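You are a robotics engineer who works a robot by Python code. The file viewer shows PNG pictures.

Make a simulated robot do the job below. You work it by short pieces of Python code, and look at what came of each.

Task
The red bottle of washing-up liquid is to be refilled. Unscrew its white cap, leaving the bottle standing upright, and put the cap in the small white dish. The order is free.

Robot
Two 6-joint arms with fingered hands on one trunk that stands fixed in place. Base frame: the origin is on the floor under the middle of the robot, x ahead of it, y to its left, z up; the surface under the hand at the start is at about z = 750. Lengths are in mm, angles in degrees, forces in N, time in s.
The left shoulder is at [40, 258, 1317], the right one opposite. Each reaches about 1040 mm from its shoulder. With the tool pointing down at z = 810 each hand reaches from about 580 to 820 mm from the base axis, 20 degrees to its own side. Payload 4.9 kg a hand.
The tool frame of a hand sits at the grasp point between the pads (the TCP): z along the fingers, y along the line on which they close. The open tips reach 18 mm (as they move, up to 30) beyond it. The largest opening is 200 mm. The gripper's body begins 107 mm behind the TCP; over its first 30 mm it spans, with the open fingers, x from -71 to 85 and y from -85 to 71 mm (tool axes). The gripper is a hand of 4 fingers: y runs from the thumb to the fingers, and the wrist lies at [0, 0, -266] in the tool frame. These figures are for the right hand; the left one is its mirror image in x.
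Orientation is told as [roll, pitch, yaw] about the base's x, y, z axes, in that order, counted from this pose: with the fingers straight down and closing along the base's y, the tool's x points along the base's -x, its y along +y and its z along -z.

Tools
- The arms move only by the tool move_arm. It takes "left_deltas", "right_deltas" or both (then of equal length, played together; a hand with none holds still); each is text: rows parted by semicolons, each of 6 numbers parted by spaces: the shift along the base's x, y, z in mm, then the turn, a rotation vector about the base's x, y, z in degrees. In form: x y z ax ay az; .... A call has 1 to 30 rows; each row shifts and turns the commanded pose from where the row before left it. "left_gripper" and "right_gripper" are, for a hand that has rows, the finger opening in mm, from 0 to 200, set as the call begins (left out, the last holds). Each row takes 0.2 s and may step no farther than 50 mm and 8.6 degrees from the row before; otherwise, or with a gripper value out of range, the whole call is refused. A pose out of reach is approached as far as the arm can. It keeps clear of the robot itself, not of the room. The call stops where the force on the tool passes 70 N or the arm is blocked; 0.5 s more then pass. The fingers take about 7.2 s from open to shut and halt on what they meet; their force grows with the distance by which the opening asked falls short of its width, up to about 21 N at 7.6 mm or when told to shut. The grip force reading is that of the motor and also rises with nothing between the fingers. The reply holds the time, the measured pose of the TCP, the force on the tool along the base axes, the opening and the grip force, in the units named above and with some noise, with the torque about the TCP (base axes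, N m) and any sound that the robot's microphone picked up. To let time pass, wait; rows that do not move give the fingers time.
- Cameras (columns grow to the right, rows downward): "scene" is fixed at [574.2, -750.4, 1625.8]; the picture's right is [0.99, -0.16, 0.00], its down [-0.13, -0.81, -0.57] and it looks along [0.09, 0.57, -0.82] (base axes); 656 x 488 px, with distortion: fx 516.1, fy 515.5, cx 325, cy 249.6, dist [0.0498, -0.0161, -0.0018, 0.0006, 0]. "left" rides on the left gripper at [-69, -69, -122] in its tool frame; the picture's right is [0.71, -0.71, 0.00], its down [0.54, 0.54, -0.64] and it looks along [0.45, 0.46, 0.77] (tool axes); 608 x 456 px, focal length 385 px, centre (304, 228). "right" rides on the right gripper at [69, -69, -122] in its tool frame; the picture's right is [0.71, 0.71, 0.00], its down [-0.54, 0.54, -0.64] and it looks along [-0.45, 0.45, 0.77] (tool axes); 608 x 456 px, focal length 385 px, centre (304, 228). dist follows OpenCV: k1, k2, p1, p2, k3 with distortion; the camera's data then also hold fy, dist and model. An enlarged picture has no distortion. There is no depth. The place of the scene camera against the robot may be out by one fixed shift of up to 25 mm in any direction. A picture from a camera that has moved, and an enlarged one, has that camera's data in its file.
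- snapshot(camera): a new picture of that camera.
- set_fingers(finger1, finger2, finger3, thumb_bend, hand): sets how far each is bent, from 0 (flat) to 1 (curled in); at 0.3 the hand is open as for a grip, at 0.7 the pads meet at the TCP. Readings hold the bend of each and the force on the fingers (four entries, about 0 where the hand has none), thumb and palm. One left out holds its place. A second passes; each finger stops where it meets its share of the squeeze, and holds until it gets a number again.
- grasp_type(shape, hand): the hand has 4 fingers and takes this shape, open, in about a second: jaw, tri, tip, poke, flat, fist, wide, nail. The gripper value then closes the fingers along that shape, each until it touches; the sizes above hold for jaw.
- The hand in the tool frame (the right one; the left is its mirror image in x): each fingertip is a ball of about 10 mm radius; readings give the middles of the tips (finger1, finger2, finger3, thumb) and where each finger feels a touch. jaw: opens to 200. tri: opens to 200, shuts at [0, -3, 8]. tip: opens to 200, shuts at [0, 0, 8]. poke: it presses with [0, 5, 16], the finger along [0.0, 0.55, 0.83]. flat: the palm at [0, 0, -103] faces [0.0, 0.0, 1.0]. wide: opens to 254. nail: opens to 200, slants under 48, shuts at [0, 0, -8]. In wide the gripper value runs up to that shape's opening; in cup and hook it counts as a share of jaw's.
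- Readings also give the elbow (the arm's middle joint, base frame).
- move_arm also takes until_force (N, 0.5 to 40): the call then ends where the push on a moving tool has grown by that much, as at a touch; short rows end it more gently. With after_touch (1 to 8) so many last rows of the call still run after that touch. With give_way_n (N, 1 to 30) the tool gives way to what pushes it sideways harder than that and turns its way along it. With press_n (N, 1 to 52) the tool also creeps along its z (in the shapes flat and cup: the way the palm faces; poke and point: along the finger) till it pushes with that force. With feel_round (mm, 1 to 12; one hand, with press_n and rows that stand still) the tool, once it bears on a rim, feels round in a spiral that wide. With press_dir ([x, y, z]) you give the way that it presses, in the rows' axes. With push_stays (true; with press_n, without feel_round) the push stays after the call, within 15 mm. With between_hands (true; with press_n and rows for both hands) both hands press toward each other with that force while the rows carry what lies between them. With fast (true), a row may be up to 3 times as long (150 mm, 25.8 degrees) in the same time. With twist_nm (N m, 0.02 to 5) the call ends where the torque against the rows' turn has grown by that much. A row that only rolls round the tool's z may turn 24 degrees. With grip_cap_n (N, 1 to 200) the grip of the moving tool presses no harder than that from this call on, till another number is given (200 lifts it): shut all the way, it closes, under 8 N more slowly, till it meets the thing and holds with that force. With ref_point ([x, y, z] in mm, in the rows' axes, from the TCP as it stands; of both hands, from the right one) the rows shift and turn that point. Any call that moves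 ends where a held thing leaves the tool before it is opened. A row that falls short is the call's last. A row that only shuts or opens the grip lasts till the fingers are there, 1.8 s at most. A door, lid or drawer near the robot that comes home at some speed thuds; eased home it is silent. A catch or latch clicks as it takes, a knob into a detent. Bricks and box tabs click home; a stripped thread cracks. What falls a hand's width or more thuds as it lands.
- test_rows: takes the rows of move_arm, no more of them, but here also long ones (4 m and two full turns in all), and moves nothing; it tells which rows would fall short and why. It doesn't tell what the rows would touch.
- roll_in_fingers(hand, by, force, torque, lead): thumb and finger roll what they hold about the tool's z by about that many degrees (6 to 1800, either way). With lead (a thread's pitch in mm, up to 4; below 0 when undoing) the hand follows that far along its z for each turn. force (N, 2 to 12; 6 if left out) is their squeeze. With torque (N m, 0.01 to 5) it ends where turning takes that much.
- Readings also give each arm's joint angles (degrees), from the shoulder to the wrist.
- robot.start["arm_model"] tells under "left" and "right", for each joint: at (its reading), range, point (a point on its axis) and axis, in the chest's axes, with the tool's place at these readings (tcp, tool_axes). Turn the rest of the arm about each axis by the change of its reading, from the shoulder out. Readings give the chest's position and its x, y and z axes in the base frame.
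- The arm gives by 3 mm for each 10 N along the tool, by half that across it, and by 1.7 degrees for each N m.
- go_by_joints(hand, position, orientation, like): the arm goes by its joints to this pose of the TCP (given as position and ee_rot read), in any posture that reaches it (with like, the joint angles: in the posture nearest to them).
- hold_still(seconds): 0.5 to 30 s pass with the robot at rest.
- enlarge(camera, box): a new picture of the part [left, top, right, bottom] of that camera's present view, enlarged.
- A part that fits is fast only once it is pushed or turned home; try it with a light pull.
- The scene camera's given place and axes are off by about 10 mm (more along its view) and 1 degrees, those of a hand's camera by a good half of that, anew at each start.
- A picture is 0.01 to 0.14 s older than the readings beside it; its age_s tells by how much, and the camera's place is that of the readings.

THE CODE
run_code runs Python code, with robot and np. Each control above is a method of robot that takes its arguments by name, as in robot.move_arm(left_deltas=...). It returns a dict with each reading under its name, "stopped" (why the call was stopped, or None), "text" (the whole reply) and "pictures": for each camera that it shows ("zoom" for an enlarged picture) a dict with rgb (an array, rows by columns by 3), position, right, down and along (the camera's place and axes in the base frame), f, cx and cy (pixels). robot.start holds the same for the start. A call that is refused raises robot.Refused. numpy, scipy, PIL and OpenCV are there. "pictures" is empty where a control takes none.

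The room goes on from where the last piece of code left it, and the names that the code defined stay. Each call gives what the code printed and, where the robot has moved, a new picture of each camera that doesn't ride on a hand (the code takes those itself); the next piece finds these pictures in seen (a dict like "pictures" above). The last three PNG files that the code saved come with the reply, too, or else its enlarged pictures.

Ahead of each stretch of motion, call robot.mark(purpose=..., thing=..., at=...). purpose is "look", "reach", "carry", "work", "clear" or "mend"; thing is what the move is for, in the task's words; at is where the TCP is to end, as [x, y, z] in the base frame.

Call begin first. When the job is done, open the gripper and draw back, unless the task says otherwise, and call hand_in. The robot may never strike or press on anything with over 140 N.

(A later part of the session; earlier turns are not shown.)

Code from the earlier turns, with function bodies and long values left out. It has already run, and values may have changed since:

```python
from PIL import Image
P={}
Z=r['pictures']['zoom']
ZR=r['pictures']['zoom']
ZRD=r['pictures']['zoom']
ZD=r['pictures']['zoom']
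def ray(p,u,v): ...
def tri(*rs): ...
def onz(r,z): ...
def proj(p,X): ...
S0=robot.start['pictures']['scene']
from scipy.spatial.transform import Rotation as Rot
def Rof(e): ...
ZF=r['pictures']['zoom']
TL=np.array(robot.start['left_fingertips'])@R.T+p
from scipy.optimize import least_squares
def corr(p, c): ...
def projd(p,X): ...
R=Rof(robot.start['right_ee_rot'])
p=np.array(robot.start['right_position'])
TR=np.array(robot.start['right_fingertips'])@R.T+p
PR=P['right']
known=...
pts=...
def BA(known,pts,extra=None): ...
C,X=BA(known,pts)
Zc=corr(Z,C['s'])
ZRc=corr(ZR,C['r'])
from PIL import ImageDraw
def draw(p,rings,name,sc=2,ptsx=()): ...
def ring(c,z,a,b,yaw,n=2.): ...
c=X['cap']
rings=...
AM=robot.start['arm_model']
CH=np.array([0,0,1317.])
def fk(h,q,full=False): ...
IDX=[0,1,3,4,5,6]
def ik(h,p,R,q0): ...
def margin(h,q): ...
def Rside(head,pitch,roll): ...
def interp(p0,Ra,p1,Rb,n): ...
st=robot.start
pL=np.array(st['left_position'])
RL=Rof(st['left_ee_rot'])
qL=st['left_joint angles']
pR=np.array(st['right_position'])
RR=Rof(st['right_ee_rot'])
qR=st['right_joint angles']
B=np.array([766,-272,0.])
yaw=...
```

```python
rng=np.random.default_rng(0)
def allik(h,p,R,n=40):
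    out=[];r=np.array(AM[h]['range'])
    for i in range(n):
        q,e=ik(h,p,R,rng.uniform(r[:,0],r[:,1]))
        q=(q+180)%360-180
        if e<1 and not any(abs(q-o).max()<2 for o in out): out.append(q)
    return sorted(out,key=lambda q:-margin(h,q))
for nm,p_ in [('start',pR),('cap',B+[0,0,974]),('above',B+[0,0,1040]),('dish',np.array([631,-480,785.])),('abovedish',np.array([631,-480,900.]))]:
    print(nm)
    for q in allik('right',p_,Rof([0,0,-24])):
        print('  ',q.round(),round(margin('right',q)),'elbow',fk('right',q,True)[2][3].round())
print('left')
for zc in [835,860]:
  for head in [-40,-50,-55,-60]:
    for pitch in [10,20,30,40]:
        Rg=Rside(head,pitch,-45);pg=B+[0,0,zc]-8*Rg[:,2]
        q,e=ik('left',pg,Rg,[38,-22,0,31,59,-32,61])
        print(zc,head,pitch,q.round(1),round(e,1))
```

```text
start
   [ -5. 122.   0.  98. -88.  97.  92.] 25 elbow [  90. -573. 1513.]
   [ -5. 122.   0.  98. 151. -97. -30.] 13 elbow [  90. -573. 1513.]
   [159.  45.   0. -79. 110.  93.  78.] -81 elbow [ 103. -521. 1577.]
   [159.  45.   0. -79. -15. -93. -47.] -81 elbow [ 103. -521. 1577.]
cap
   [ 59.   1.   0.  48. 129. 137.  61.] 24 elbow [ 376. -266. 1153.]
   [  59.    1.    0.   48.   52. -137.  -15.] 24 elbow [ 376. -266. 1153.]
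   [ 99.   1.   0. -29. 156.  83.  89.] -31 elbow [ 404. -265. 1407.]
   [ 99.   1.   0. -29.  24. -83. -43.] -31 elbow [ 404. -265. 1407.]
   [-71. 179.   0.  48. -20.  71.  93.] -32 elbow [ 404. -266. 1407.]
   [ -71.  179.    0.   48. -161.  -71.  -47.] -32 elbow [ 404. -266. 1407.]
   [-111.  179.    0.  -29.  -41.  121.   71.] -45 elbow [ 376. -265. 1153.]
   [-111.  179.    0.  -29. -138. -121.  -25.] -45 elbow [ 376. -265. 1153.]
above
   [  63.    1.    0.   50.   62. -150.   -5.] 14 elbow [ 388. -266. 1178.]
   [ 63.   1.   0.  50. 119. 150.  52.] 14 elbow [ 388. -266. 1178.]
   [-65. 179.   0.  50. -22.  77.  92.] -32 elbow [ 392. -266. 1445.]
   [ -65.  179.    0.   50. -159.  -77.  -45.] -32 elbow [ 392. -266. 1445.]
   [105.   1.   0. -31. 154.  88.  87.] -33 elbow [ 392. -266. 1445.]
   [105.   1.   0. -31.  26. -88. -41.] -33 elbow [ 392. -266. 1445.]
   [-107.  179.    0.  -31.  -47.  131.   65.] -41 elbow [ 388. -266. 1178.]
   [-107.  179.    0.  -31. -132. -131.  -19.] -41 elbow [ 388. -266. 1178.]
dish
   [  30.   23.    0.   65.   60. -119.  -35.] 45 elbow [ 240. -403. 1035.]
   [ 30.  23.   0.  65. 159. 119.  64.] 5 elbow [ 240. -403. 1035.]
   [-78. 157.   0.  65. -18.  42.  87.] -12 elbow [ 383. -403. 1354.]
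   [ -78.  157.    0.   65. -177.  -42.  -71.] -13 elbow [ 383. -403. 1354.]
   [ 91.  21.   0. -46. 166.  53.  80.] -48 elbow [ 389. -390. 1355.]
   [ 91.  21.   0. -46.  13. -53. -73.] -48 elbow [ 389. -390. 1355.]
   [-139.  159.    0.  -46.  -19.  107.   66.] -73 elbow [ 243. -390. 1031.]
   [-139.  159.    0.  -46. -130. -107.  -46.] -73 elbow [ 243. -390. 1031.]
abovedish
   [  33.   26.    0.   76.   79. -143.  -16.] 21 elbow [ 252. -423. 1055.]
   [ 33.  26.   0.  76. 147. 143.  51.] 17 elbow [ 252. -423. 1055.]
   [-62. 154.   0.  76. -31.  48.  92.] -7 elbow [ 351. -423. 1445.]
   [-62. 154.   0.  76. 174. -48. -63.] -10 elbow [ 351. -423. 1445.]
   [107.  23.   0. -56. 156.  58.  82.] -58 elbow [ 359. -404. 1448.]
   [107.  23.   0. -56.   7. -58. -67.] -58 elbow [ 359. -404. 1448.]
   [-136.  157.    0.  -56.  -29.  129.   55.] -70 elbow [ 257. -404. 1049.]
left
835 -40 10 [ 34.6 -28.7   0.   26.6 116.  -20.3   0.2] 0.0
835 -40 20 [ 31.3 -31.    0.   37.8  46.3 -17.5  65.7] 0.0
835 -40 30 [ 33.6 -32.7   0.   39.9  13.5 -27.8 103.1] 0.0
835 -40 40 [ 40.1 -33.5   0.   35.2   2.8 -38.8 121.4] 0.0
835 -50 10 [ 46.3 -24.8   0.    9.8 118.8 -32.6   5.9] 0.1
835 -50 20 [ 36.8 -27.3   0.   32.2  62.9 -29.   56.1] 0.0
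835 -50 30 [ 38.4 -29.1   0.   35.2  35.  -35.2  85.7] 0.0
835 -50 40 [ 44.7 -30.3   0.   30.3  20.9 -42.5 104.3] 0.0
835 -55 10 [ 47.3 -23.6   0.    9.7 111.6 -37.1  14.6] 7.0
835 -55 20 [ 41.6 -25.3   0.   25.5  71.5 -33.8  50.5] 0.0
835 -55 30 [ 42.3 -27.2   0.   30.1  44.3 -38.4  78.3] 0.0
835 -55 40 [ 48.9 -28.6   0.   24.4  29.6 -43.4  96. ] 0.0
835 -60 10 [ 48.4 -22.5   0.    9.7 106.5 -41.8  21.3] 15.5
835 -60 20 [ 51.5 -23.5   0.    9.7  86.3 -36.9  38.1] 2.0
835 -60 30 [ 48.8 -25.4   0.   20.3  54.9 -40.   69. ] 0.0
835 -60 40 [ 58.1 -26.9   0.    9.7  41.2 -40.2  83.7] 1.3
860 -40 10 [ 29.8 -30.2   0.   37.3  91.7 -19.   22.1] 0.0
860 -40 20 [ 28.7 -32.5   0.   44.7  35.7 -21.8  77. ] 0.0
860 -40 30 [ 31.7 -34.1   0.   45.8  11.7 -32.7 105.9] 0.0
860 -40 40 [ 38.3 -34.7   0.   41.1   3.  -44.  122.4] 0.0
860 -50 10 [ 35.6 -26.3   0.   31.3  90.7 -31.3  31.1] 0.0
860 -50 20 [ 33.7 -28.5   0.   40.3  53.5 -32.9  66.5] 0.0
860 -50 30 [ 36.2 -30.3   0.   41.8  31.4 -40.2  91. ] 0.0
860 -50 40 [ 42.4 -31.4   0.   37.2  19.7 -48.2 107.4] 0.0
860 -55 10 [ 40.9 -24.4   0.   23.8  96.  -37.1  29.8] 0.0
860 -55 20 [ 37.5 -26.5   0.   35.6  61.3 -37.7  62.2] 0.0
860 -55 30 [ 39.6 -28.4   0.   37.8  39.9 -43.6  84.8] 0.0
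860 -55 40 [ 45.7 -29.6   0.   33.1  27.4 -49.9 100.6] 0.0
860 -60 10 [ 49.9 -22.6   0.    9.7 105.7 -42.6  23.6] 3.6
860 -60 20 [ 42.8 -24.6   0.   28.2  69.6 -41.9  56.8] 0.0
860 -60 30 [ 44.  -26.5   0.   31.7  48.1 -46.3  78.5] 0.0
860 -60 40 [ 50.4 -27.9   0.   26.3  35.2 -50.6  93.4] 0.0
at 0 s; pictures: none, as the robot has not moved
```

```python
wide=np.array([np.cos(np.radians(-70)),np.sin(np.radians(-70)),0])
for zc in [840,850,860,870,880]:
  for off in [0,8,16]:
    best=None
    for head in np.arange(-74,-54,2):
      for pitch in np.arange(6,28,3):
        Rg=Rside(head,pitch,-45);pg=B+[0,0,zc]-8*Rg[:,2]-off*wide
        w=pg-266*Rg[:,2]
        d=np.linalg.norm(w-[40,258,1317])
        if d>772 or w[1]<-42: continue
        q,e=ik('left',pg,Rg,[38,-22,0,31,59,-32,61])
        if e<.5 and q[1]>-22 and (best is None or d<best[0]): best=(round(d),head,pitch,q.round(1))
    print(zc,off,best)
def rowsfrom(p0,Ra,way):
    out=[]
    for p_,R_ in way:
        out.append(np.r_[p_-p0,np.degrees(Rot.from_matrix(R_@Ra.T).as_rotvec())]);p0,Ra=p_,R_
    return np.array(out)
def txt(rows): return '; '.join(' '.join('%.3f'%v for v in r) for r in rows)
for roll in [45,-135]:
    Rg=Rside(-64,15,roll);pg=B+[0,0,865]-8*Rg[:,2]-8*wide;pp=pg-80*Rg[:,2]
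    r=robot.test_rows(left_deltas=txt(rowsfrom(pL,RL,interp(pL,RL,pp,Rg,16)+interp(pp,Rg,pg,Rg,5))))
    print(r['text'])
r=robot.test_rows(right_deltas=txt(rowsfrom(pR,RR,interp(pR,RR,B+[0,0,1020],RR,12))))
print(r['text'])
```

```text
840 0 None
840 8 None
840 16 None
850 0 None
850 8 None
850 16 (769, np.int64(-62), np.int64(15), array([ 44.2, -21.9,   0. ,  22. ,  86.9, -44.9,  42. ]))
860 0 None
860 8 None
860 16 (769, np.int64(-62), np.int64(12), array([ 43.7, -21.7,   0. ,  22.4,  91.9, -46.2,  38.5]))
870 0 None
870 8 None
870 16 (765, np.int64(-66), np.int64(18), array([ 44.8, -21.9,   0. ,  26.5,  77.8, -50.9,  53.9]))
880 0 None
880 8 (769, np.int64(-66), np.int64(15), array([ 47.2, -21.9,   0. ,  21.8,  85.1, -49.8,  47.2]))
880 16 (764, np.int64(-64), np.int64(12), array([ 42.2, -21.8,   0. ,  28.1,  86.8, -49.8,  46.1]))
left hand would fall short: row 2, 3, 4, 5, 6, 7, 8, 9, 10, 11, 12, 13, 14, 15, 16, 17, 18, 19, 20, 21 (row 2: the arm would meet the robot's body; short by 17.0 mm and 6.0 degrees; no clear posture reaches the last pose from here)
left fingertips at the last pose, as now bent (base frame): [[700.0, -316.0, 940.0], [840.0, -249.0, 940.0], [823.0, -213.0, 790.0], [683.0, -280.0, 790.0]]
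left hand would fall short: row 13, 14, 15, 16, 17, 18, 19, 20, 21 (row 13: the arm would meet the robot's body; short by 18.0 mm and 7.0 degrees; no clear posture reaches the last pose from here)
left fingertips at the last pose, as now bent (base frame): [[822.0, -212.0, 790.0], [683.0, -281.0, 790.0], [701.0, -317.0, 940.0], [840.0, -248.0, 940.0]]
right hand would fall short: row 4, 5, 6, 7, 8, 9, 10, 11, 12 (row 4: joint 2 at its end (1 is at the shoulder); short by 14.0 mm and 0.0 degrees; another posture of the arm reaches the last pose)
right fingertips at the last pose, as now bent (base frame): [[667.0, -228.0, 1011.0], [810.0, -172.0, 1011.0], [866.0, -316.0, 1011.0], [722.0, -372.0, 1011.0]]
at 0 s; pictures: scene
```

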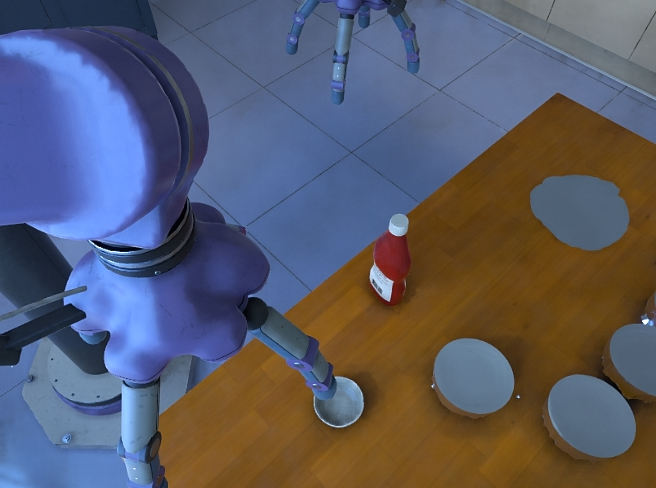

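```python
def jway(h,qs,n):
    out=[]
    for a,b in zip(qs[:-1],qs[1:]):
        for s in np.linspace(0,1,n+1)[1:]: out.append(fk(h,np.array(a)+(np.array(b)-np.array(a))*s))
    return out
for j1,j4 in [(45,25),(35,40),(25,60),(55,25)]:
    q1=np.array([j1,-12,0,j4,85,-50,140.])
    way=jway('left',[qL,q1],12)
    js=np.arange(-13,-24,-1.)
    for j2 in js:
        q=q1.copy();q[1]=j2;way.append(fk('left',q))
    r=robot.test_rows(left_deltas=txt(rowsfrom(pL,RL,way)))
    print(j1,j4,r['text'].split('\n')[0])
print({k:v for k,v in r.items() if k!='pictures'})
```

```text
45 25 left hand would fall short: row 18, 19, 20, 21, 22, 23 (row 18: the arm would meet the robot's body; short by 15.0 mm and 1.0 degrees; no clear posture reaches the last pose from here)
35 40 left hand would fall short: row 15, 16, 17, 18, 19, 20, 21, 22, 23 (row 15: the arm would meet the robot's body; short by 10.0 mm and 1.0 degrees; no clear posture reaches the last pose from here)
25 60 left hand would fall short: row 12, 13, 14, 15, 16, 17, 18, 19, 20, 21, 22, 23 (row 12: the arm would meet the robot's body; short by 30.0 mm and 11.0 degrees; no clear posture reaches the last pose from here)
55 25 left hand would fall short: row 20, 21, 22, 23 (row 20: the arm would meet the robot's body; short by 11.0 mm and 1.0 degrees; no clear posture reaches the last pose from here)
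{'stopped': None, 'text': "left hand would fall short: row 20, 21, 22, 23 (row 20: the arm would meet the robot's body; short by 11.0 mm and 1.0 degrees; no clear posture reaches the last pose from here)\nleft fingertips at the last pose, as now bent (base frame): [[891.0, -230.0, 952.0], [751.0, -295.0, 935.0], [745.0, -325.0, 1087.0], [885.0, -260.0, 1105.0]]", 'left hand would fall short': "row 20, 21, 22, 23 (row 20: the arm would meet the robot's body; short by 11.0 mm and 1.0 degrees; no clear posture reaches the last pose from here)", 'left fingertips at the last pose, as now bent (base frame)': [[891.0, -230.0, 952.0], [751.0, -295.0, 935.0], [745.0, -325.0, 1087.0], [885.0, -260.0, 1105.0]]}
at 0 s; pictures: scene
```

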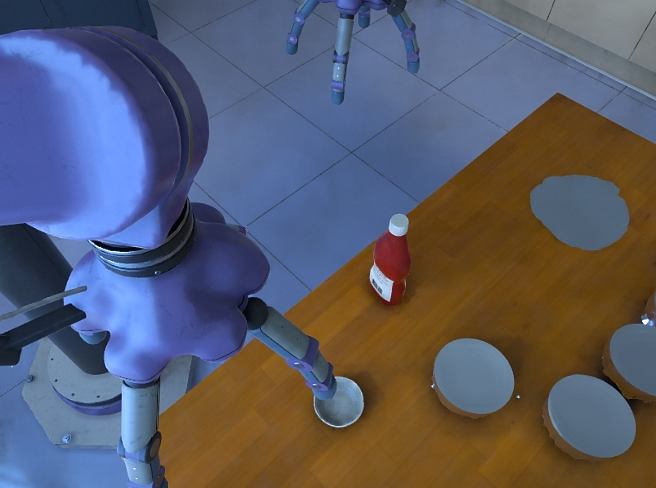

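```python
for goal in [np.array([700,-370,1060.]),np.array([640,-450,1040.]),np.array([766,-272,1060.]),np.array([740,-400,1070.])]:
  for q0 in ([63,1,0,50,62,-150,100],[63,1,0,50,119,150,100]):
    q,e=ik('right',goal,Rof([0,0,-120]),q0);q[6]=150
    print(goal,q.round(),round(e,1))
    mx=0;L=[]
    for s in np.linspace(0,1,11):
        p_,R_=fk('right',np.array(qR)+(q-qR)*s)
        d=(goal-pR)/np.linalg.norm(goal-pR);t=np.clip((p_-pR)@d,0,np.linalg.norm(goal-pR))
        L.append((p_.round().astype(int).tolist(),int(np.degrees(np.arccos(min(1,-R_[2,2]))))));mx=max(mx,np.linalg.norm(p_-pR-t*d))
    print('   dev',round(mx),L)
for zc in [835,850,870]:
  for j4 in [10,16,22,28]:
    best=None
    for j1 in np.arange(35,75,1.):
        j2=-np.degrees(np.arctan(np.tan(np.radians(23))*np.sin(np.radians(j1))))
        w=fk('left',[j1,j2,0,j4,0,0,0],True)[2][5];d=B+[0,0,zc]-w
        if best is None or np.linalg.norm(d)<best[0]: best=(np.linalg.norm(d).round(1),j1,j2.round(1),w.round(),np.degrees([np.arctan2(d[1],d[0]),np.arcsin(-d[2]/np.linalg.norm(d))]).round())
    print(zc,j4,best)
```

```text
[ 700. -370. 1060.] [  55.   12.    0.   67.   99. -180.  150.] 23.8
   dev 403 [([486, -553, 1201], 0), ([598, -521, 1242], 35), ([685, -539, 1346], 69), ([720, -630, 1442], 97), ([713, -761, 1455], 108), ([697, -854, 1364], 96), ([694, -852, 1217], 71), ([699, -754, 1089], 43), ([700, -611, 1025], 20), ([698, -479, 1021], 5), ([719, -374, 1049], 1)]
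[ 700. -370. 1060.] [ 55.  12.   0.  67.  99. 180. 150.] 23.8
   dev 377 [([486, -553, 1201], 0), ([469, -460, 1236], 32), ([452, -402, 1332], 66), ([417, -414, 1449], 98), ([370, -501, 1532], 127), ([333, -632, 1537], 139), ([338, -753, 1451], 124), ([401, -807, 1305], 95), ([512, -756, 1155], 63), ([634, -600, 1057], 30), ([719, -374, 1049], 1)]
[ 640. -450. 1040.] [  42.   26.    0.   82.  115. -180.  150.] 31.9
   dev 370 [([486, -553, 1201], 0), ([591, -504, 1233], 33), ([677, -502, 1329], 66), ([720, -577, 1424], 93), ([722, -699, 1446], 104), ([703, -797, 1370], 94), ([683, -813, 1236], 71), ([664, -744, 1111], 44), ([643, -635, 1039], 22), ([631, -535, 1018], 7), ([651, -458, 1023], 4)]
[ 640. -450. 1040.] [ 42.  26.   0.  82. 115. 180. 150.] 31.9
   dev 398 [([486, -553, 1201], 0), ([461, -446, 1232], 32), ([437, -378, 1329], 66), ([402, -386, 1452], 99), ([359, -474, 1545], 128), ([326, -615, 1561], 142), ([327, -750, 1483], 127), ([377, -823, 1335], 97), ([469, -793, 1172], 64), ([574, -660, 1055], 31), ([651, -458, 1023], 4)]
[ 766. -272. 1060.] [  65.    1.    0.   50.   66. -154.  150.] 0.0
   dev 429 [([486, -553, 1201], 0), ([595, -542, 1245], 34), ([680, -572, 1340], 67), ([718, -661, 1429], 95), ([718, -782, 1447], 109), ([714, -874, 1370], 103), ([730, -878, 1232], 81), ([762, -779, 1099], 54), ([786, -609, 1024], 30), ([785, -426, 1018], 11), ([766, -272, 1060], 0)]
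[ 766. -272. 1060.] [ 65.   1.   0.  50. 116. 154. 150.] 0.0
   dev 376 [([486, -553, 1201], 0), ([485, -467, 1246], 34), ([480, -421, 1352], 69), ([452, -449, 1473], 104), ([406, -550, 1548], 136), ([374, -685, 1535], 147), ([389, -795, 1429], 126), ([468, -819, 1271], 94), ([590, -728, 1126], 61), ([708, -531, 1048], 29), ([766, -272, 1060], 0)]
[ 740. -400. 1070.] [  63.   13.    0.   55.   80. -163.  150.] 0.0
   dev 445 [([486, -553, 1201], 0), ([596, -535, 1250], 34), ([681, -563, 1356], 68), ([713, -656, 1457], 96), ([703, -787, 1484], 110), ([685, -891, 1409], 102), ([687, -910, 1270], 79), ([709, -829, 1134], 52), ([729, -682, 1054], 28), ([736, -528, 1040], 9), ([740, -400, 1070], 0)]
[ 740. -400. 1070.] [ 63.  13.   0.  55. 113. 163. 150.] 0.0
   dev 409 [([486, -553, 1201], 0), ([480, -465, 1248], 33), ([470, -415, 1354], 67), ([436, -437, 1479], 101), ([384, -534, 1564], 131), ([341, -672, 1564], 143), ([342, -796, 1471], 125), ([406, -848, 1318], 95), ([523, -793, 1167], 62), ([652, -631, 1074], 30), ([740, -400, 1070], 0)]
835 10 (np.float64(315.4), np.float64(54.0), np.float64(-19.0), array([671.,   8., 945.]), array([-71.,  20.]))
835 16 (np.float64(324.4), np.float64(51.0), np.float64(-18.3), array([674.,  19., 946.]), array([-72.,  20.]))
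835 22 (np.float64(335.8), np.float64(49.0), np.float64(-17.8), array([681.,  28., 960.]), array([-74.,  22.]))
835 28 (np.float64(349.4), np.float64(46.0), np.float64(-17.0), array([681.,  42., 963.]), array([-75.,  21.]))
850 10 (np.float64(310.1), np.float64(55.0), np.float64(-19.2), array([676.,   5., 956.]), array([-72.,  20.]))
850 16 (np.float64(319.0), np.float64(52.0), np.float64(-18.5), array([680.,  16., 958.]), array([-73.,  20.]))
850 22 (np.float64(330.5), np.float64(49.0), np.float64(-17.8), array([681.,  28., 960.]), array([-74.,  19.]))
850 28 (np.float64(344.0), np.float64(47.0), np.float64(-17.2), array([687.,  39., 975.]), array([-76.,  21.]))
870 10 (np.float64(303.3), np.float64(56.0), np.float64(-19.4), array([682.,   2., 968.]), array([-73.,  19.]))
870 16 (np.float64(312.3), np.float64(53.0), np.float64(-18.7), array([685.,  13., 970.]), array([-74.,  19.]))
870 22 (np.float64(323.7), np.float64(51.0), np.float64(-18.3), array([692.,  22., 984.]), array([-76.,  21.]))
870 28 (np.float64(337.1), np.float64(48.0), np.float64(-17.5), array([692.,  36., 987.]), array([-76.,  20.]))
at 0 s; pictures: none, as the robot has not moved
```

```python
from scipy.optimize import minimize
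qC,e=ik('right',B+[0,0,1030],Rof([0,0,165]),[63,1,0,50,62,-150,160]);print(qC.round(),e)
qR=np.array(qR,float)
def plen(qa,qb,n=10):
    W=[fk('right',qa+(qb-qa)*s) for s in np.linspace(0,1,n+1)]
    Pp=np.array([w[0] for w in W]);L=np.linalg.norm(np.diff(Pp,axis=0),axis=1).sum()
    A=sum(np.degrees(Rot.from_matrix(b[1]@a[1].T).magnitude()) for a,b in zip(W[:-1],W[1:]))
    return L,A,Pp,W
def cost(x):
    q=np.zeros(7);q[IDX]=x
    L,A,Pp,W=plen(qR,q,8)
    p1,R1=W[-1];pc,Rc=fk('right',qC)
    L2=np.linalg.norm(pc-p1);A2=np.degrees(Rot.from_matrix(Rc@R1.T).magnitude())
    return L+L2+1.5*(A+A2)+5*max(0,1030-Pp[:,2].min())
sols=[]
for x0 in ([-10,60,90,0,-30,130],[-20,70,100,-60,-30,130],[10,40,80,40,-60,150]):
    s=minimize(cost,x0,bounds=[(-60,100),(0,68),(30,135),(-150,150),(-150,-28),(-160,160)],method='L-BFGS-B',options={'maxiter':40})
    q=np.zeros(7);q[IDX]=s.x;L,A,Pp,W=plen(qR,q);sols.append(q)
    print(round(s.fun),q.round(),round(L),round(A));print(Pp.round().tolist());print([w[1][:,2].round(2).tolist() for w in W])
    L,A,Pp,W=plen(q,qC);print(' then',round(L),round(A),Pp.round().tolist())
```

```text
[  62.    1.    0.   50.   60. -148.  164.] 8.786720397727938e-07
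893 [-27.  68.   0. 121. -47. -28. 160.] 337 127
[[486.0, -553.0, 1201.0], [514.0, -527.0, 1151.0], [540.0, -494.0, 1110.0], [564.0, -458.0, 1080.0], [584.0, -424.0, 1061.0], [601.0, -395.0, 1052.0], [615.0, -375.0, 1051.0], [625.0, -366.0, 1054.0], [630.0, -369.0, 1059.0], [628.0, -383.0, 1062.0], [617.0, -406.0, 1061.0]]
[[0.0, -0.0, -1.0], [0.11, 0.11, -0.99], [0.22, 0.22, -0.95], [0.34, 0.34, -0.88], [0.46, 0.43, -0.78], [0.57, 0.5, -0.65], [0.69, 0.52, -0.51], [0.79, 0.49, -0.37], [0.88, 0.41, -0.24], [0.95, 0.28, -0.13], [0.99, 0.12, -0.05]]
 then 910 172 [[617.0, -406.0, 1061.0], [652.0, -526.0, 1093.0], [659.0, -629.0, 1096.0], [653.0, -700.0, 1070.0], [649.0, -729.0, 1024.0], [656.0, -714.0, 973.0], [677.0, -659.0, 934.0], [705.0, -575.0, 918.0], [734.0, -475.0, 931.0], [756.0, -371.0, 971.0], [766.0, -272.0, 1030.0]]
893 [-27.  68.   0. 121. -47. -28. 160.] 337 127
[[486.0, -553.0, 1201.0], [514.0, -527.0, 1151.0], [540.0, -494.0, 1110.0], [564.0, -458.0, 1080.0], [584.0, -424.0, 1061.0], [601.0, -395.0, 1052.0], [615.0, -375.0, 1051.0], [625.0, -366.0, 1054.0], [630.0, -369.0, 1059.0], [628.0, -383.0, 1062.0], [617.0, -406.0, 1061.0]]
[[0.0, -0.0, -1.0], [0.11, 0.11, -0.99], [0.22, 0.22, -0.95], [0.34, 0.34, -0.88], [0.46, 0.43, -0.78], [0.57, 0.5, -0.65], [0.69, 0.52, -0.51], [0.79, 0.49, -0.37], [0.88, 0.41, -0.24], [0.95, 0.28, -0.13], [0.99, 0.12, -0.05]]
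 then 910 172 [[617.0, -406.0, 1061.0], [652.0, -526.0, 1093.0], [659.0, -629.0, 1096.0], [653.0, -700.0, 1070.0], [649.0, -729.0, 1024.0], [656.0, -714.0, 973.0], [677.0, -659.0, 934.0], [705.0, -575.0, 918.0], [734.0, -475.0, 931.0], [756.0, -371.0, 971.0], [766.0, -272.0, 1030.0]]
893 [-27.  68.   0. 121. -47. -28. 160.] 337 127
[[486.0, -553.0, 1201.0], [514.0, -527.0, 1151.0], [540.0, -494.0, 1110.0], [564.0, -458.0, 1080.0], [584.0, -424.0, 1061.0], [601.0, -395.0, 1052.0], [615.0, -375.0, 1051.0], [625.0, -366.0, 1054.0], [630.0, -369.0, 1059.0], [628.0, -383.0, 1062.0], [617.0, -406.0, 1061.0]]
[[0.0, -0.0, -1.0], [0.11, 0.11, -0.99], [0.22, 0.22, -0.95], [0.34, 0.34, -0.88], [0.46, 0.43, -0.78], [0.57, 0.5, -0.65], [0.69, 0.52, -0.51], [0.79, 0.49, -0.37], [0.88, 0.41, -0.24], [0.95, 0.28, -0.13], [0.99, 0.12, -0.05]]
 then 910 172 [[617.0, -406.0, 1061.0], [652.0, -526.0, 1093.0], [659.0, -629.0, 1096.0], [653.0, -700.0, 1070.0], [649.0, -729.0, 1024.0], [656.0, -714.0, 973.0], [677.0, -659.0, 934.0], [705.0, -575.0, 918.0], [734.0, -475.0, 931.0], [756.0, -371.0, 971.0], [766.0, -272.0, 1030.0]]
at 0 s; pictures: none, as the robot has not moved
```

```python
pc,Rc=fk('right',qC)
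def track(h,q,way):
    out=[]
    for p_,R_ in way:
        q,e=ik(h,p_,R_,q);out.append(np.r_[q,e])
    return np.array(out)
TIP=np.array([[110,0,8],[0,110,8],[-110,0,8],[0,-110,8.]])
for q in [sols[0],np.array([-30,65,0,112,-30,-28,150.]),np.array([-22,60,0,112,-40,-32,150.]),np.array([-15,50,0,112,-30,-40,155.]),np.array([-20,55,0,110,-25,-40,155.])]:
    L,A,Pp,W=plen(qR,q);p1,R1=W[-1]
    print('q1',q,'L',round(L),round(A),'end',p1.round(),R1[:,2].round(2),'zmin',Pp[:,2].min().round(),'tipdist',min(np.linalg.norm(TIP@w[1].T+w[0]-X['cap'],axis=1).min() for w in W).round(),'rot2',np.degrees(Rot.from_matrix(Rc@R1.T).magnitude()).round())
    print(track('right',q,interp(p1,R1,pc,Rc,12))[1::2].round())
way=jway('right',[qR,sols[0]],17);way+=interp(*way[-1],pc,Rc,13)
print(robot.test_rows(right_deltas=txt(rowsfrom(pR,RR,way)))['text'])
```

```text
q1 [-27.04651849  68.           0.         121.21878043 -46.70635055
 -28.         160.        ] L 337 127 end [ 617. -406. 1061.] [ 0.99  0.12 -0.05] zmin 1051.0 tipdist 167.0 rot2 109.0
[[ -11.   45.    0.  125.   16.  -46.  101.    0.]
 [   5.   22.    0.  123.   29.  -81.   97.    0.]
 [  20.    8.    0.  114.   32. -109.  108.    0.]
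 [  34.    2.    0.   99.   39. -130.  127.    0.]
 [  47.    1.    0.   79.   52. -145.  150.    0.]
 [  62.    1.    0.   50.   60. -148.  164.    0.]]
q1 [-30.  65.   0. 112. -30. -28. 150.] L 394 135 end [ 599. -507.  944.] [ 0.96 -0.07 -0.28] zmin 944.0 tipdist 171.0 rot2 92.0
[[ -14.   49.    0.  117.   20.  -50.  109.    0.]
 [   3.   30.    0.  115.   34.  -83.  106.    0.]
 [  19.   15.    0.  108.   38. -111.  115.    0.]
 [  33.    7.    0.   94.   43. -131.  131.    0.]
 [  47.    3.    0.   76.   54. -145.  151.    0.]
 [  62.    1.    0.   50.   60. -148.  164.    0.]]
q1 [-22.  60.   0. 112. -40. -32. 150.] L 360 137 end [ 639. -514. 1030.] [ 0.99 -0.13 -0.05] zmin 1030.0 tipdist 179.0 rot2 103.0
[[  -8.   44.    0.  118.    7.  -51.  108.    0.]
 [   7.   25.    0.  116.   22.  -82.  102.    0.]
 [  22.   11.    0.  108.   27. -108.  111.    0.]
 [  35.    4.    0.   94.   36. -129.  128.    0.]
 [  48.    2.    0.   76.   50. -144.  149.    0.]
 [  62.    1.    0.   50.   60. -148.  164.    0.]]
q1 [-15.  50.   0. 112. -30. -40. 155.] L 405 160 end [ 650. -534. 1045.] [ 0.95 -0.31 -0.03] zmin 1045.0 tipdist 167.0 rot2 93.0
[[  -4.   38.    0.  116.    5.  -58.  126.    0.]
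 [  10.   23.    0.  115.   20.  -85.  118.    0.]
 [  24.   12.    0.  107.   28. -109.  124.    0.]
 [  36.    6.    0.   94.   38. -129.  137.    0.]
 [  48.    3.    0.   76.   51. -144.  153.    0.]
 [  62.    1.    0.   50.   60. -148.  164.    0.]]
q1 [-20.  55.   0. 110. -25. -40. 155.] L 426 157 end [ 629. -560.  990.] [ 0.94 -0.31 -0.15] zmin 990.0 tipdist 193.0 rot2 87.0
[[  -7.   43.    0.  115.   10.  -59.  126.    0.]
 [   8.   27.    0.  113.   25.  -86.  119.    0.]
 [  22.   15.    0.  105.   32. -110.  124.    0.]
 [  35.    7.    0.   93.   40. -130.  137.    0.]
 [  48.    3.    0.   75.   52. -145.  153.    0.]
 [  62.    1.    0.   50.   60. -148.  164.    0.]]
every row is in reach
right fingertips at the last pose, as now bent (base frame): [[871.0, -300.0, 1021.0], [737.0, -377.0, 1022.0], [660.0, -244.0, 1021.0], [794.0, -166.0, 1021.0]]
at 0 s; pictures: scene
```

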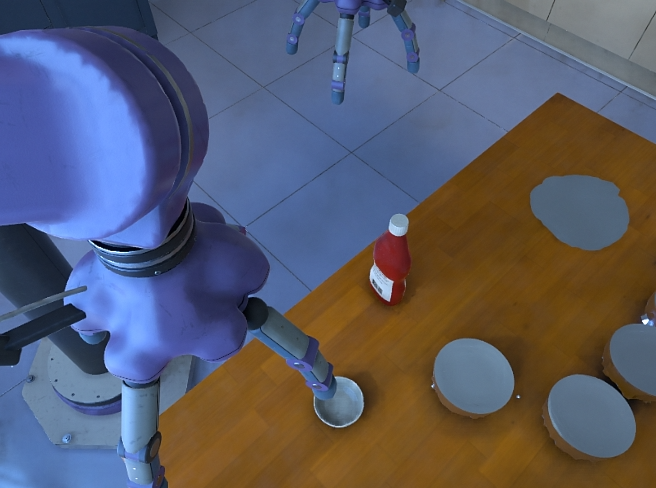

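```python
B2=B+34*np.array([np.cos(np.radians(97)),np.sin(np.radians(97)),0])
j1=52;j2=-np.degrees(np.arctan(np.tan(np.radians(22.9))*np.sin(np.radians(j1))))
wL=fk('left',[j1,j2,0,16,0,0,0],True)[2][5];d=B2+[0,0,855]-wL
head,pitch=np.degrees([np.arctan2(d[1],d[0]),np.arcsin(-d[2]/np.linalg.norm(d))]);print(B2,wL,np.linalg.norm(d),head,pitch)
def smooth(n): 
    s=np.linspace(0,1,n+1)[1:];return .55*s+.45*(3*s*s-2*s**3)
for roll in [-135,45]:
    RgL=Rside(head,pitch,roll);pgL=wL+266*RgL[:,2]
    wP=fk('left',[50,-14.5,0,24,0,0,0],True)[2][5]
    w0=pL-266*RL[:,2];rv=Rot.from_matrix(RgL@RL.T).as_rotvec()
    wayL=[]
    for s in smooth(20):
        R_=Rot.from_rotvec(rv*s).as_matrix()@RL
        w=fk('left',np.array(qL)+(np.array([50,-14.5,0,24,0,0,0])-qL)*s,True)[2][5]
        wayL.append((w+266*R_[:,2],R_))
    fin=interp(*wayL[-1],pgL,RgL,6)
    print(roll,'pre',wayL[-1][0].round(),'final',pgL.round());print(track('left',qL,wayL+fin)[1::3].round())
    print([w[0].round().tolist() for w in wayL[1::2]])
    print('lowest tip',min((TIP@w[1].T+w[0])[:,2].min() for w in wayL))
    rows=rowsfrom(pL,RL,wayL+fin);print(np.linalg.norm(rows[:,:3],axis=1).max(),np.linalg.norm(rows[:,3:],axis=1).max())
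    print(robot.test_rows(left_deltas=txt(rows))['text'])
```

```text
[ 761.85644232 -238.25343084    0.        ] [679.99570083  16.62489144 957.7182826 ] 286.7319057000523 -72.19424014356025 20.992028825778096
-135 pre [ 778. -166.  881.] final [ 756. -220.  862.]
[[  67.  -19.    0.   42.   54. -143.  144.    0.]
 [  64.  -18.    0.   39.   57. -133.  149.    0.]
 [  61.  -17.    0.   36.   60. -118.  152.    0.]
 [  58.  -16.    0.   32.   64. -102.  154.    0.]
 [  55.  -16.    0.   29.   69.  -86.  153.    0.]
 [  52.  -15.    0.   26.   76.  -73.  151.    0.]
 [  50.  -15.    0.   24.   83.  -65.  149.    0.]
 [  50.  -17.    0.   21.   82.  -62.  146.    0.]
 [  52.  -18.    0.   15.   83.  -58.  141.    0.]]
[[740.0, 17.0, 1046.0], [734.0, -11.0, 1019.0], [730.0, -43.0, 990.0], [729.0, -76.0, 964.0], [732.0, -108.0, 941.0], [740.0, -134.0, 923.0], [750.0, -153.0, 909.0], [760.0, -163.0, 897.0], [770.0, -167.0, 888.0], [778.0, -166.0, 881.0]]
lowest tip 805.6216624237638
21.766574521978544 6.507465160361241
every row is in reach
left fingertips at the last pose, as now bent (base frame): [[823.0, -177.0, 787.0], [675.0, -225.0, 787.0], [692.0, -278.0, 932.0], [840.0, -230.0, 932.0]]
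45 pre [ 778. -166.  881.] final [ 756. -220.  862.]
[[  67.  -19.    0.   42.   42. -132.  124.    0.]
 [  64.  -18.    0.   39.   32. -109.   99.    0.]
 [  61.  -17.    0.   36.   30.  -86.   73.    0.]
 [  58.  -16.    0.   32.   37.  -69.   44.    0.]
 [  55.  -16.    0.   29.   53.  -60.   12.    0.]
 [  52.  -15.    0.   26.   71.  -60.  -15.    0.]
 [  50.  -15.    0.   24.   83.  -65.  -31.    0.]
 [  50.  -17.    0.   21.   82.  -62.  -34.    0.]
 [  52.  -18.    0.   15.   83.  -58.  -39.    0.]]
[[771.0, 27.0, 1046.0], [800.0, 12.0, 1019.0], [827.0, -10.0, 991.0], [849.0, -37.0, 965.0], [861.0, -66.0, 943.0], [860.0, -95.0, 925.0], [847.0, -122.0, 910.0], [826.0, -142.0, 898.0], [801.0, -157.0, 889.0], [778.0, -166.0, 881.0]]
lowest tip 805.6216624237637
22.566052671335473 6.796351706320845
every row is in reach
left fingertips at the last pose, as now bent (base frame): [[692.0, -277.0, 933.0], [840.0, -230.0, 932.0], [823.0, -177.0, 787.0], [674.0, -224.0, 787.0]]
at 0 s; pictures: scene
```

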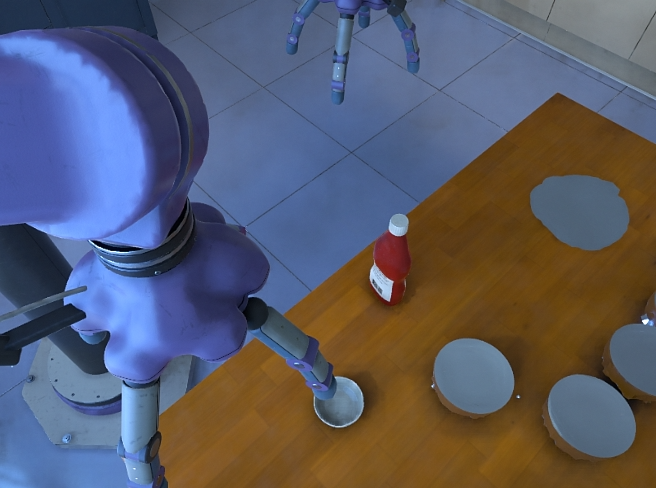

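```python
def show(r,hs=('left','right')):
    print('t',r['time_s'],'stopped',r['stopped'])
    for h in hs:
        print(h,{k[len(h)+1:]:v for k,v in r.items() if k.startswith(h+'_')})
    print({k:v for k,v in r.items() if not k.startswith(('left_','right_','chest')) and k not in('text','pictures','time_s','stopped')})
q1=sols[0]
way1=[fk('right',qR+(q1-qR)*s) for s in smooth(22)]
rows=rowsfrom(pR,RR,way1);print(np.linalg.norm(rows[:,:3],axis=1).max(),np.linalg.norm(rows[:,3:],axis=1).max())
t=robot.test_rows(right_deltas=txt(rowsfrom(pR,RR,way1+interp(*way1[-1],pc,Rc,8))))['text'];print(t)
if t.startswith('every row'):
    robot.mark(purpose='reach',thing='white cap',at=[766,-272,1030])
    r=robot.move_arm(right_deltas=txt(rows),right_gripper=66)
    cmdR=way1[-1];show(r,['right']);print(q1)
```

```text
26.459618542986007 7.674071311037212
every row is in reach
right fingertips at the last pose, as now bent (base frame): [[871.0, -300.0, 1021.0], [738.0, -377.0, 1022.0], [661.0, -243.0, 1021.0], [795.0, -165.0, 1021.0]]
t 5.0 stopped None
right {'position': [617.7, -407.2, 1060.6], 'ee_rot': [86.3, 38.4, -85.1], 'force': [-0.3, -0.7, -0.2], 'torque': [0.02, 0.0, 0.0], 'opening': 66.2, 'gripper_force': 0.3, 'shape': 'jaw', 'bend': [0.57, 0.57, 0.57, 0.57], 'finger forces': [0.0, 0.0, 0.0, 0.0, 0.1, 0.0], 'fingertips': [[42.8, -0.1, 7.9], [0.1, 43.1, 8.6], [-42.6, 0.2, 8.4], [-0.2, -43.1, 7.4]], 'joint angles': [-27.5, 69.1, 0.0, 121.2, -47.3, -28.7, 161.9], 'elbow': [9.3, -607.6, 1180.3]}
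{"right joints allow a turn about the tool's z of": [10.0, -330.0]}
[-27.04651849  68.           0.         121.21878043 -46.70635055
 -28.         160.        ]
at 5 s; pictures: scene
```

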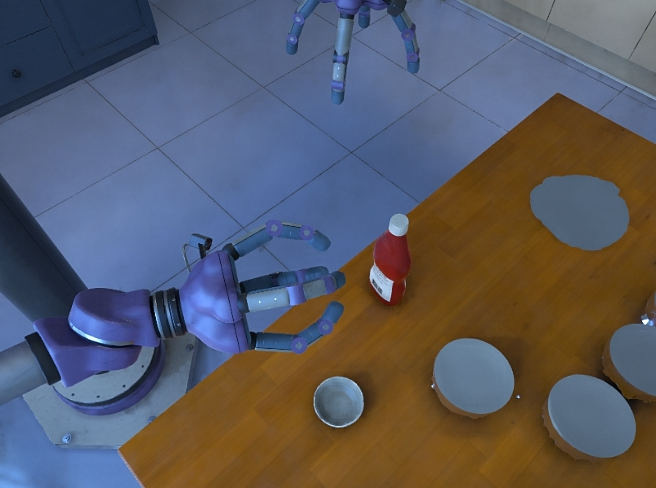

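```python
r1=r
P1=robot.snapshot(camera='right')['pictures']['right'];Image.fromarray(P1['rgb']).save('r1.png')
ZF1=robot.enlarge(camera='scene',box=[250,200,430,335])['pictures']['zoom']
T1=np.array(r1['right_fingertips'])@Rof(r1['right_ee_rot']).T+r1['right_position']
draw(corr(ZF1,C['s']),[],'zf1.png',2,T1)
B2=B+38*np.array([np.cos(np.radians(104)),np.sin(np.radians(104)),0])
j1=53;j2=-np.degrees(np.arctan(np.tan(np.radians(22.9))*np.sin(np.radians(j1))))
wL=fk('left',[j1,j2,0,15,0,0,0],True)[2][5];d=B2+[0,0,855]-wL
head,pitch=np.degrees([np.arctan2(d[1],d[0]),np.arcsin(-d[2]/np.linalg.norm(d))]);print(B2,wL,np.linalg.norm(d),head,pitch)
RgL=Rside(head,pitch,-135);pgL=wL+266*RgL[:,2]
qP=np.array([45,-15.5,0,31,0,0,0]);rv=Rot.from_matrix(RgL@RL.T).as_rotvec();wayL=[]
for s in smooth(20):
    R_=Rot.from_rotvec(rv*s).as_matrix()@RL
    wayL.append((fk('left',np.array(qL)+(qP-qL)*s,True)[2][5]+266*R_[:,2],R_))
print('pre',wayL[-1][0].round(),'final',pgL.round(),'in tool',(Rside(head,pitch,0).T@(wayL[-1][0]-pgL)).round())
pc=B+[0,0,1025];Rc=Rof([0,0,165])
rv=Rot.from_matrix(Rc@cmdR[1].T).as_rotvec()
wayR=[(cmdR[0]+(pc-cmdR[0])*s+[0,0,10*np.sin(np.pi*s)],Rot.from_rotvec(rv*s).as_matrix()@cmdR[1]) for s in smooth(20)]
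print(track('right',r1['right_joint angles'],wayR)[1::3].round())
print(robot.test_rows(left_deltas=txt(rowsfrom(pL,RL,wayL+interp(*wayL[-1],pgL,RgL,6))),right_deltas=txt(rowsfrom(*cmdR,wayR+interp(pc,Rc,B2+[0,0,975],Rc,6))))['text'])
```

```text
[ 756.80696797 -235.1287624     0.        ] [682.25307276  13.28263062 963.32214203] 281.0697243184981 -73.29430685308397 22.668104507927872
pre [ 757. -172.  865.] final [ 753. -222.  861.] in tool [ 14.  18. -44.]
[[ -21.   60.    0.  124.  -14.  -30.  128.    0.]
 [  -6.   40.    0.  126.   23.  -56.   98.    0.]
 [  10.   18.    0.  121.   31.  -91.  100.    0.]
 [  26.    5.    0.  109.   34. -118.  115.    0.]
 [  40.    1.    0.   91.   44. -138.  137.    0.]
 [  52.    1.    0.   70.   56. -148.  156.    0.]
 [  62.    1.    0.   50.   60. -147.  163.    0.]]
left hand would fall short: row 25, 26 (row 25: the arm would meet the robot's body; short by 3.0 mm and 0.0 degrees; another posture of the arm reaches the last pose)
left fingertips at the last pose, as now bent (base frame): [[819.0, -177.0, 786.0], [671.0, -222.0, 786.0], [688.0, -280.0, 930.0], [837.0, -235.0, 930.0]]
right fingertips at the last pose, as now bent (base frame): [[799.0, -246.0, 966.0], [746.0, -277.0, 966.0], [716.0, -224.0, 966.0], [769.0, -194.0, 966.0]]
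at 5 s; pictures: scene, r1.png, zf1.png
```

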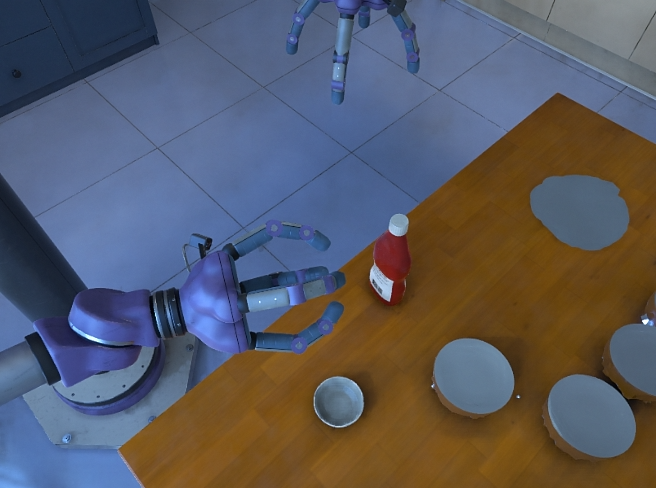

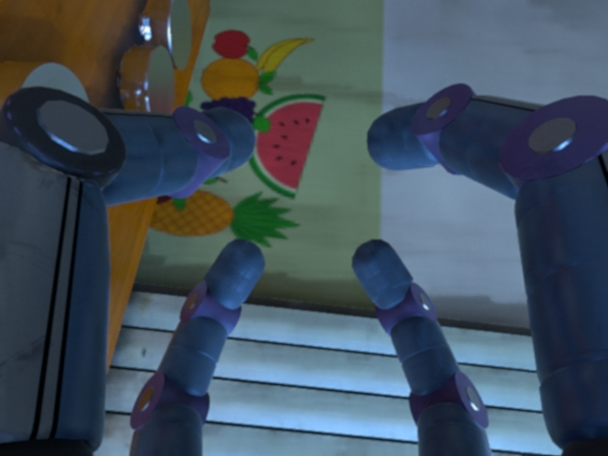

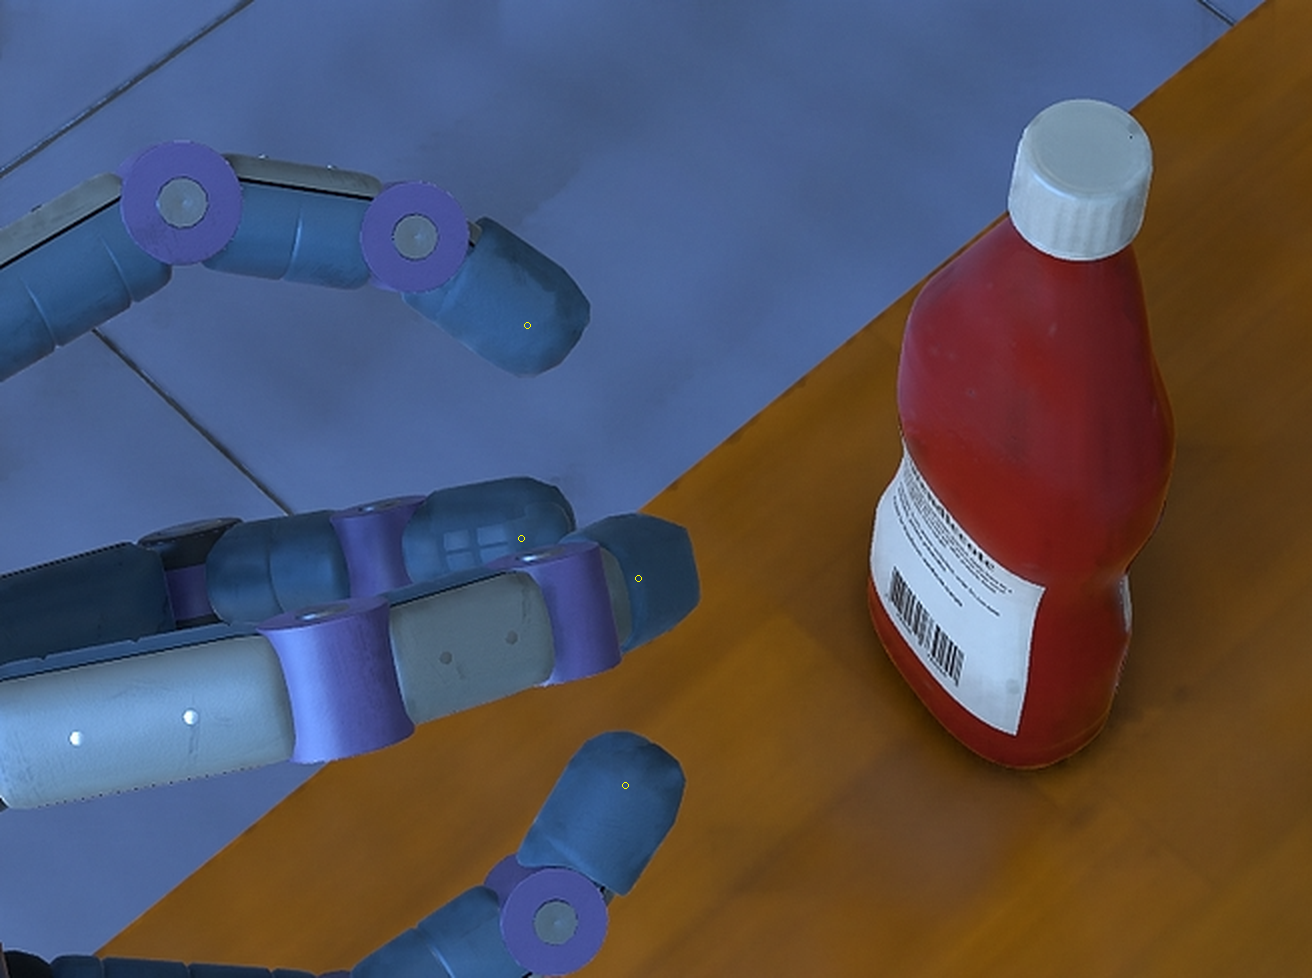

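```python
def Lpose(j1,hd,j4,tgt):
    j2=-np.degrees(np.arctan(np.tan(np.radians(hd))*np.sin(np.radians(j1))))
    w=fk('left',[j1,j2,0,j4,0,0,0],True)[2][5];d=tgt-w
    head,pitch=np.degrees([np.arctan2(d[1],d[0]),np.arcsin(-d[2]/np.linalg.norm(d))])
    R_=Rside(head,pitch,-135);return w+266*R_[:,2],R_,np.linalg.norm(d)-274,head,pitch
for j1,hd,j4 in [(53,22.9,15),(53,22.5,15),(51,22.9,15),(51,22.5,15),(49,22.9,15),(51,22.9,18),(52,22.5,13)]:
    p_,R_,off,head,pitch=Lpose(j1,hd,j4,B2+[0,0,855])
    lr=txt(rowsfrom(pL,RL,wayL+interp(*wayL[-1],p_,R_,6)))
    a=robot.test_rows(left_deltas=lr)['text'].split('\n')[0]
    b=robot.test_rows(left_deltas=lr,right_deltas=txt(rowsfrom(*cmdR,wayR+interp(pc,Rc,B2+[0,0,975],Rc,6))))['text'].split('\n')[0]
    print(j1,hd,j4,p_.round(1),round(off,1),round(head,1),round(pitch,1),'\n  ',a,'\n  ',b)
```

```text
53 22.9 15 [ 752.8 -221.8  860.8] 7.1 -73.3 22.7 
   left hand would fall short: row 25, 26 (row 25: the arm would meet the robot's body; short by 3.0 mm and 0.0 degrees; another posture of the arm reaches the last pose) 
   left hand would fall short: row 25, 26 (row 25: the arm would meet the robot's body; short by 3.0 mm and 0.0 degrees; another posture of the arm reaches the last pose)
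53 22.5 15 [ 752.1 -218.9  861.9] 10.2 -73.8 22.2 
   every row is in reach 
   every row is in reach
51 22.9 15 [ 752.1 -221.1  859.7] 7.5 -71.4 17.5 
   left hand would fall short: row 25, 26 (row 25: the arm would meet the robot's body; short by 3.0 mm and 0.0 degrees; another posture of the arm reaches the last pose) 
   left hand would fall short: row 25, 26 (row 25: the arm would meet the robot's body; short by 3.0 mm and 0.0 degrees; another posture of the arm reaches the last pose)
51 22.5 15 [ 751.2 -218.1  860.5] 10.7 -71.9 17.2 
   every row is in reach 
   every row is in reach
49 22.9 15 [ 750.3 -217.7  859.1] 11.1 -69.4 12.5 
   left hand would fall short: row 25, 26 (row 25: the arm would meet the robot's body; short by 5.0 mm and 1.0 degrees; another posture of the arm reaches the last pose) 
   left hand would fall short: row 25, 26 (row 25: the arm would meet the robot's body; short by 5.0 mm and 1.0 degrees; another posture of the arm reaches the last pose)
51 22.9 18 [ 751.5 -217.2  862.2] 12.1 -73.4 21.2 
   every row is in reach 
   every row is in reach
52 22.5 13 [ 752.1 -221.   859.6] 7.6 -71.4 17.3 
   every row is in reach 
   every row is in reach
at 5 s; pictures: scene
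```

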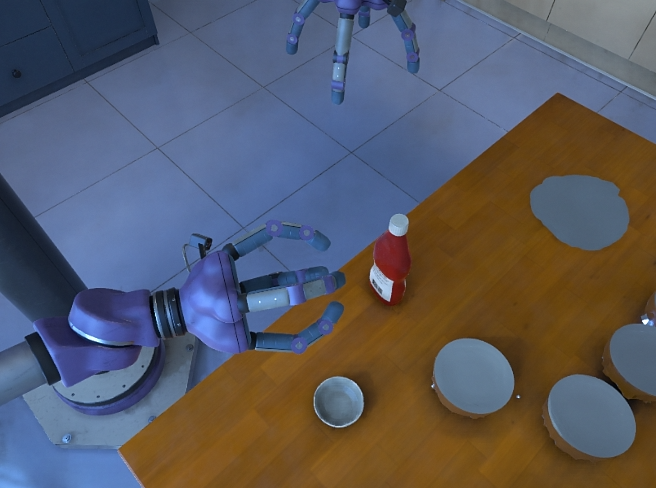

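```python
pgL,RgL,off,head,pitch=Lpose(52,22.5,13,B2+[0,0,855])
qP=np.array([45,-15.2,0,27,0,0,0]);rv=Rot.from_matrix(RgL@RL.T).as_rotvec();wayL=[]
for s in smooth(20):
    R_=Rot.from_rotvec(rv*s).as_matrix()@RL
    wayL.append((fk('left',np.array(qL)+(qP-qL)*s,True)[2][5]+266*R_[:,2],R_))
print('pre',wayL[-1][0].round(),'final',pgL.round(),'in tool',(Rside(head,pitch,0).T@(wayL[-1][0]-pgL)).round())
t=robot.test_rows(left_deltas=txt(rowsfrom(pL,RL,wayL+interp(*wayL[-1],pgL,RgL,6))),right_deltas=txt(rowsfrom(*cmdR,wayR+interp(pc,Rc,B+[0,0,975],Rc,6))))['text'];print(t)
if t.startswith('every row'):
    robot.mark(purpose='reach',thing='white cap and red bottle',at=pc.round().tolist())
    r=robot.move_arm(left_deltas=txt(rowsfrom(pL,RL,wayL)),right_deltas=txt(rowsfrom(*cmdR,wayR)),left_gripper=135)
    cmdL=wayL[-1];cmdR=wayR[-1];show(r);r2=r
    P2r=robot.snapshot(camera='right')['pictures']['right'];P2l=robot.snapshot(camera='left')['pictures']['left']
    def tips(r,h): return np.array(r[h+'_fingertips'])@Rof(r[h+'_ee_rot']).T+r[h+'_position']
    c=X['cap']
    rings=[ring(c,c[2],14.7,14.7,0),ring(c,c[2]-22,15,15,0),ring(c,765,40,25,20,2.5),ring(c,848,36,23,20,2.5),ring(c,880,40,25,20,2.5)]
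    TT=np.r_[tips(r,'left'),tips(r,'right')]
    draw(corr(P2r,C['r']),rings[:2],'r2.png',2,TT);draw(P2l,rings,'l2.png',2,TT)
```

```text
pre [ 758. -177.  862.] final [ 752. -221.  860.] in tool [ 10.  19. -38.]
every row is in reach
left fingertips at the last pose, as now bent (base frame): [[820.0, -182.0, 783.0], [672.0, -232.0, 784.0], [687.0, -275.0, 932.0], [834.0, -225.0, 932.0]]
right fingertips at the last pose, as now bent (base frame): [[808.0, -283.0, 966.0], [755.0, -313.0, 966.0], [725.0, -261.0, 966.0], [778.0, -230.0, 966.0]]
t 9.5 stopped None
left {'position': [756.9, -178.9, 862.9], 'ee_rot': [-66.5, 42.7, 35.3], 'force': [0.3, -0.1, 0.2], 'torque': [-0.02, 0.0, -0.02], 'opening': 135.5, 'gripper_force': 0.0, 'shape': 'jaw', 'bend': [0.43, 0.43, 0.43, 0.43], 'finger forces': [0.0, 0.0, 0.1, 0.0, 0.0, 0.0], 'fingertips': [[-76.6, -0.5, 7.8], [-0.3, 77.3, 8.3], [77.1, 0.5, 7.5], [0.4, -77.1, 7.7]], 'joint angles': [44.3, -15.3, 0.0, 28.0, 86.4, -63.8, 144.3], 'elbow': [316.7, 159.3, 1079.7]}
right {'position': [766.2, -272.7, 1024.1], 'ee_rot': [0.0, -0.1, 165.0], 'force': [0.3, -0.8, -0.1], 'torque': [-0.02, -0.04, 0.04], 'opening': 66.3, 'gripper_force': 0.0, 'shape': 'jaw', 'bend': [0.57, 0.57, 0.57, 0.57], 'finger forces': [0.0, 0.1, 0.1, 0.0, 0.1, 0.1], 'fingertips': [[42.8, -0.1, 7.9], [0.1, 43.1, 8.6], [-42.6, 0.2, 8.4], [-0.2, -43.1, 7.4]], 'joint angles': [62.1, 1.2, 0.0, 49.8, 59.5, -146.5, 163.1], 'elbow': [386.9, -265.8, 1171.1]}
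{"left joints allow a turn about the tool's z of": [310.0, -20.0], "right joints allow a turn about the tool's z of": [10.0, -330.0]}
at 9 s; pictures: scene, r2.png, l2.png
```

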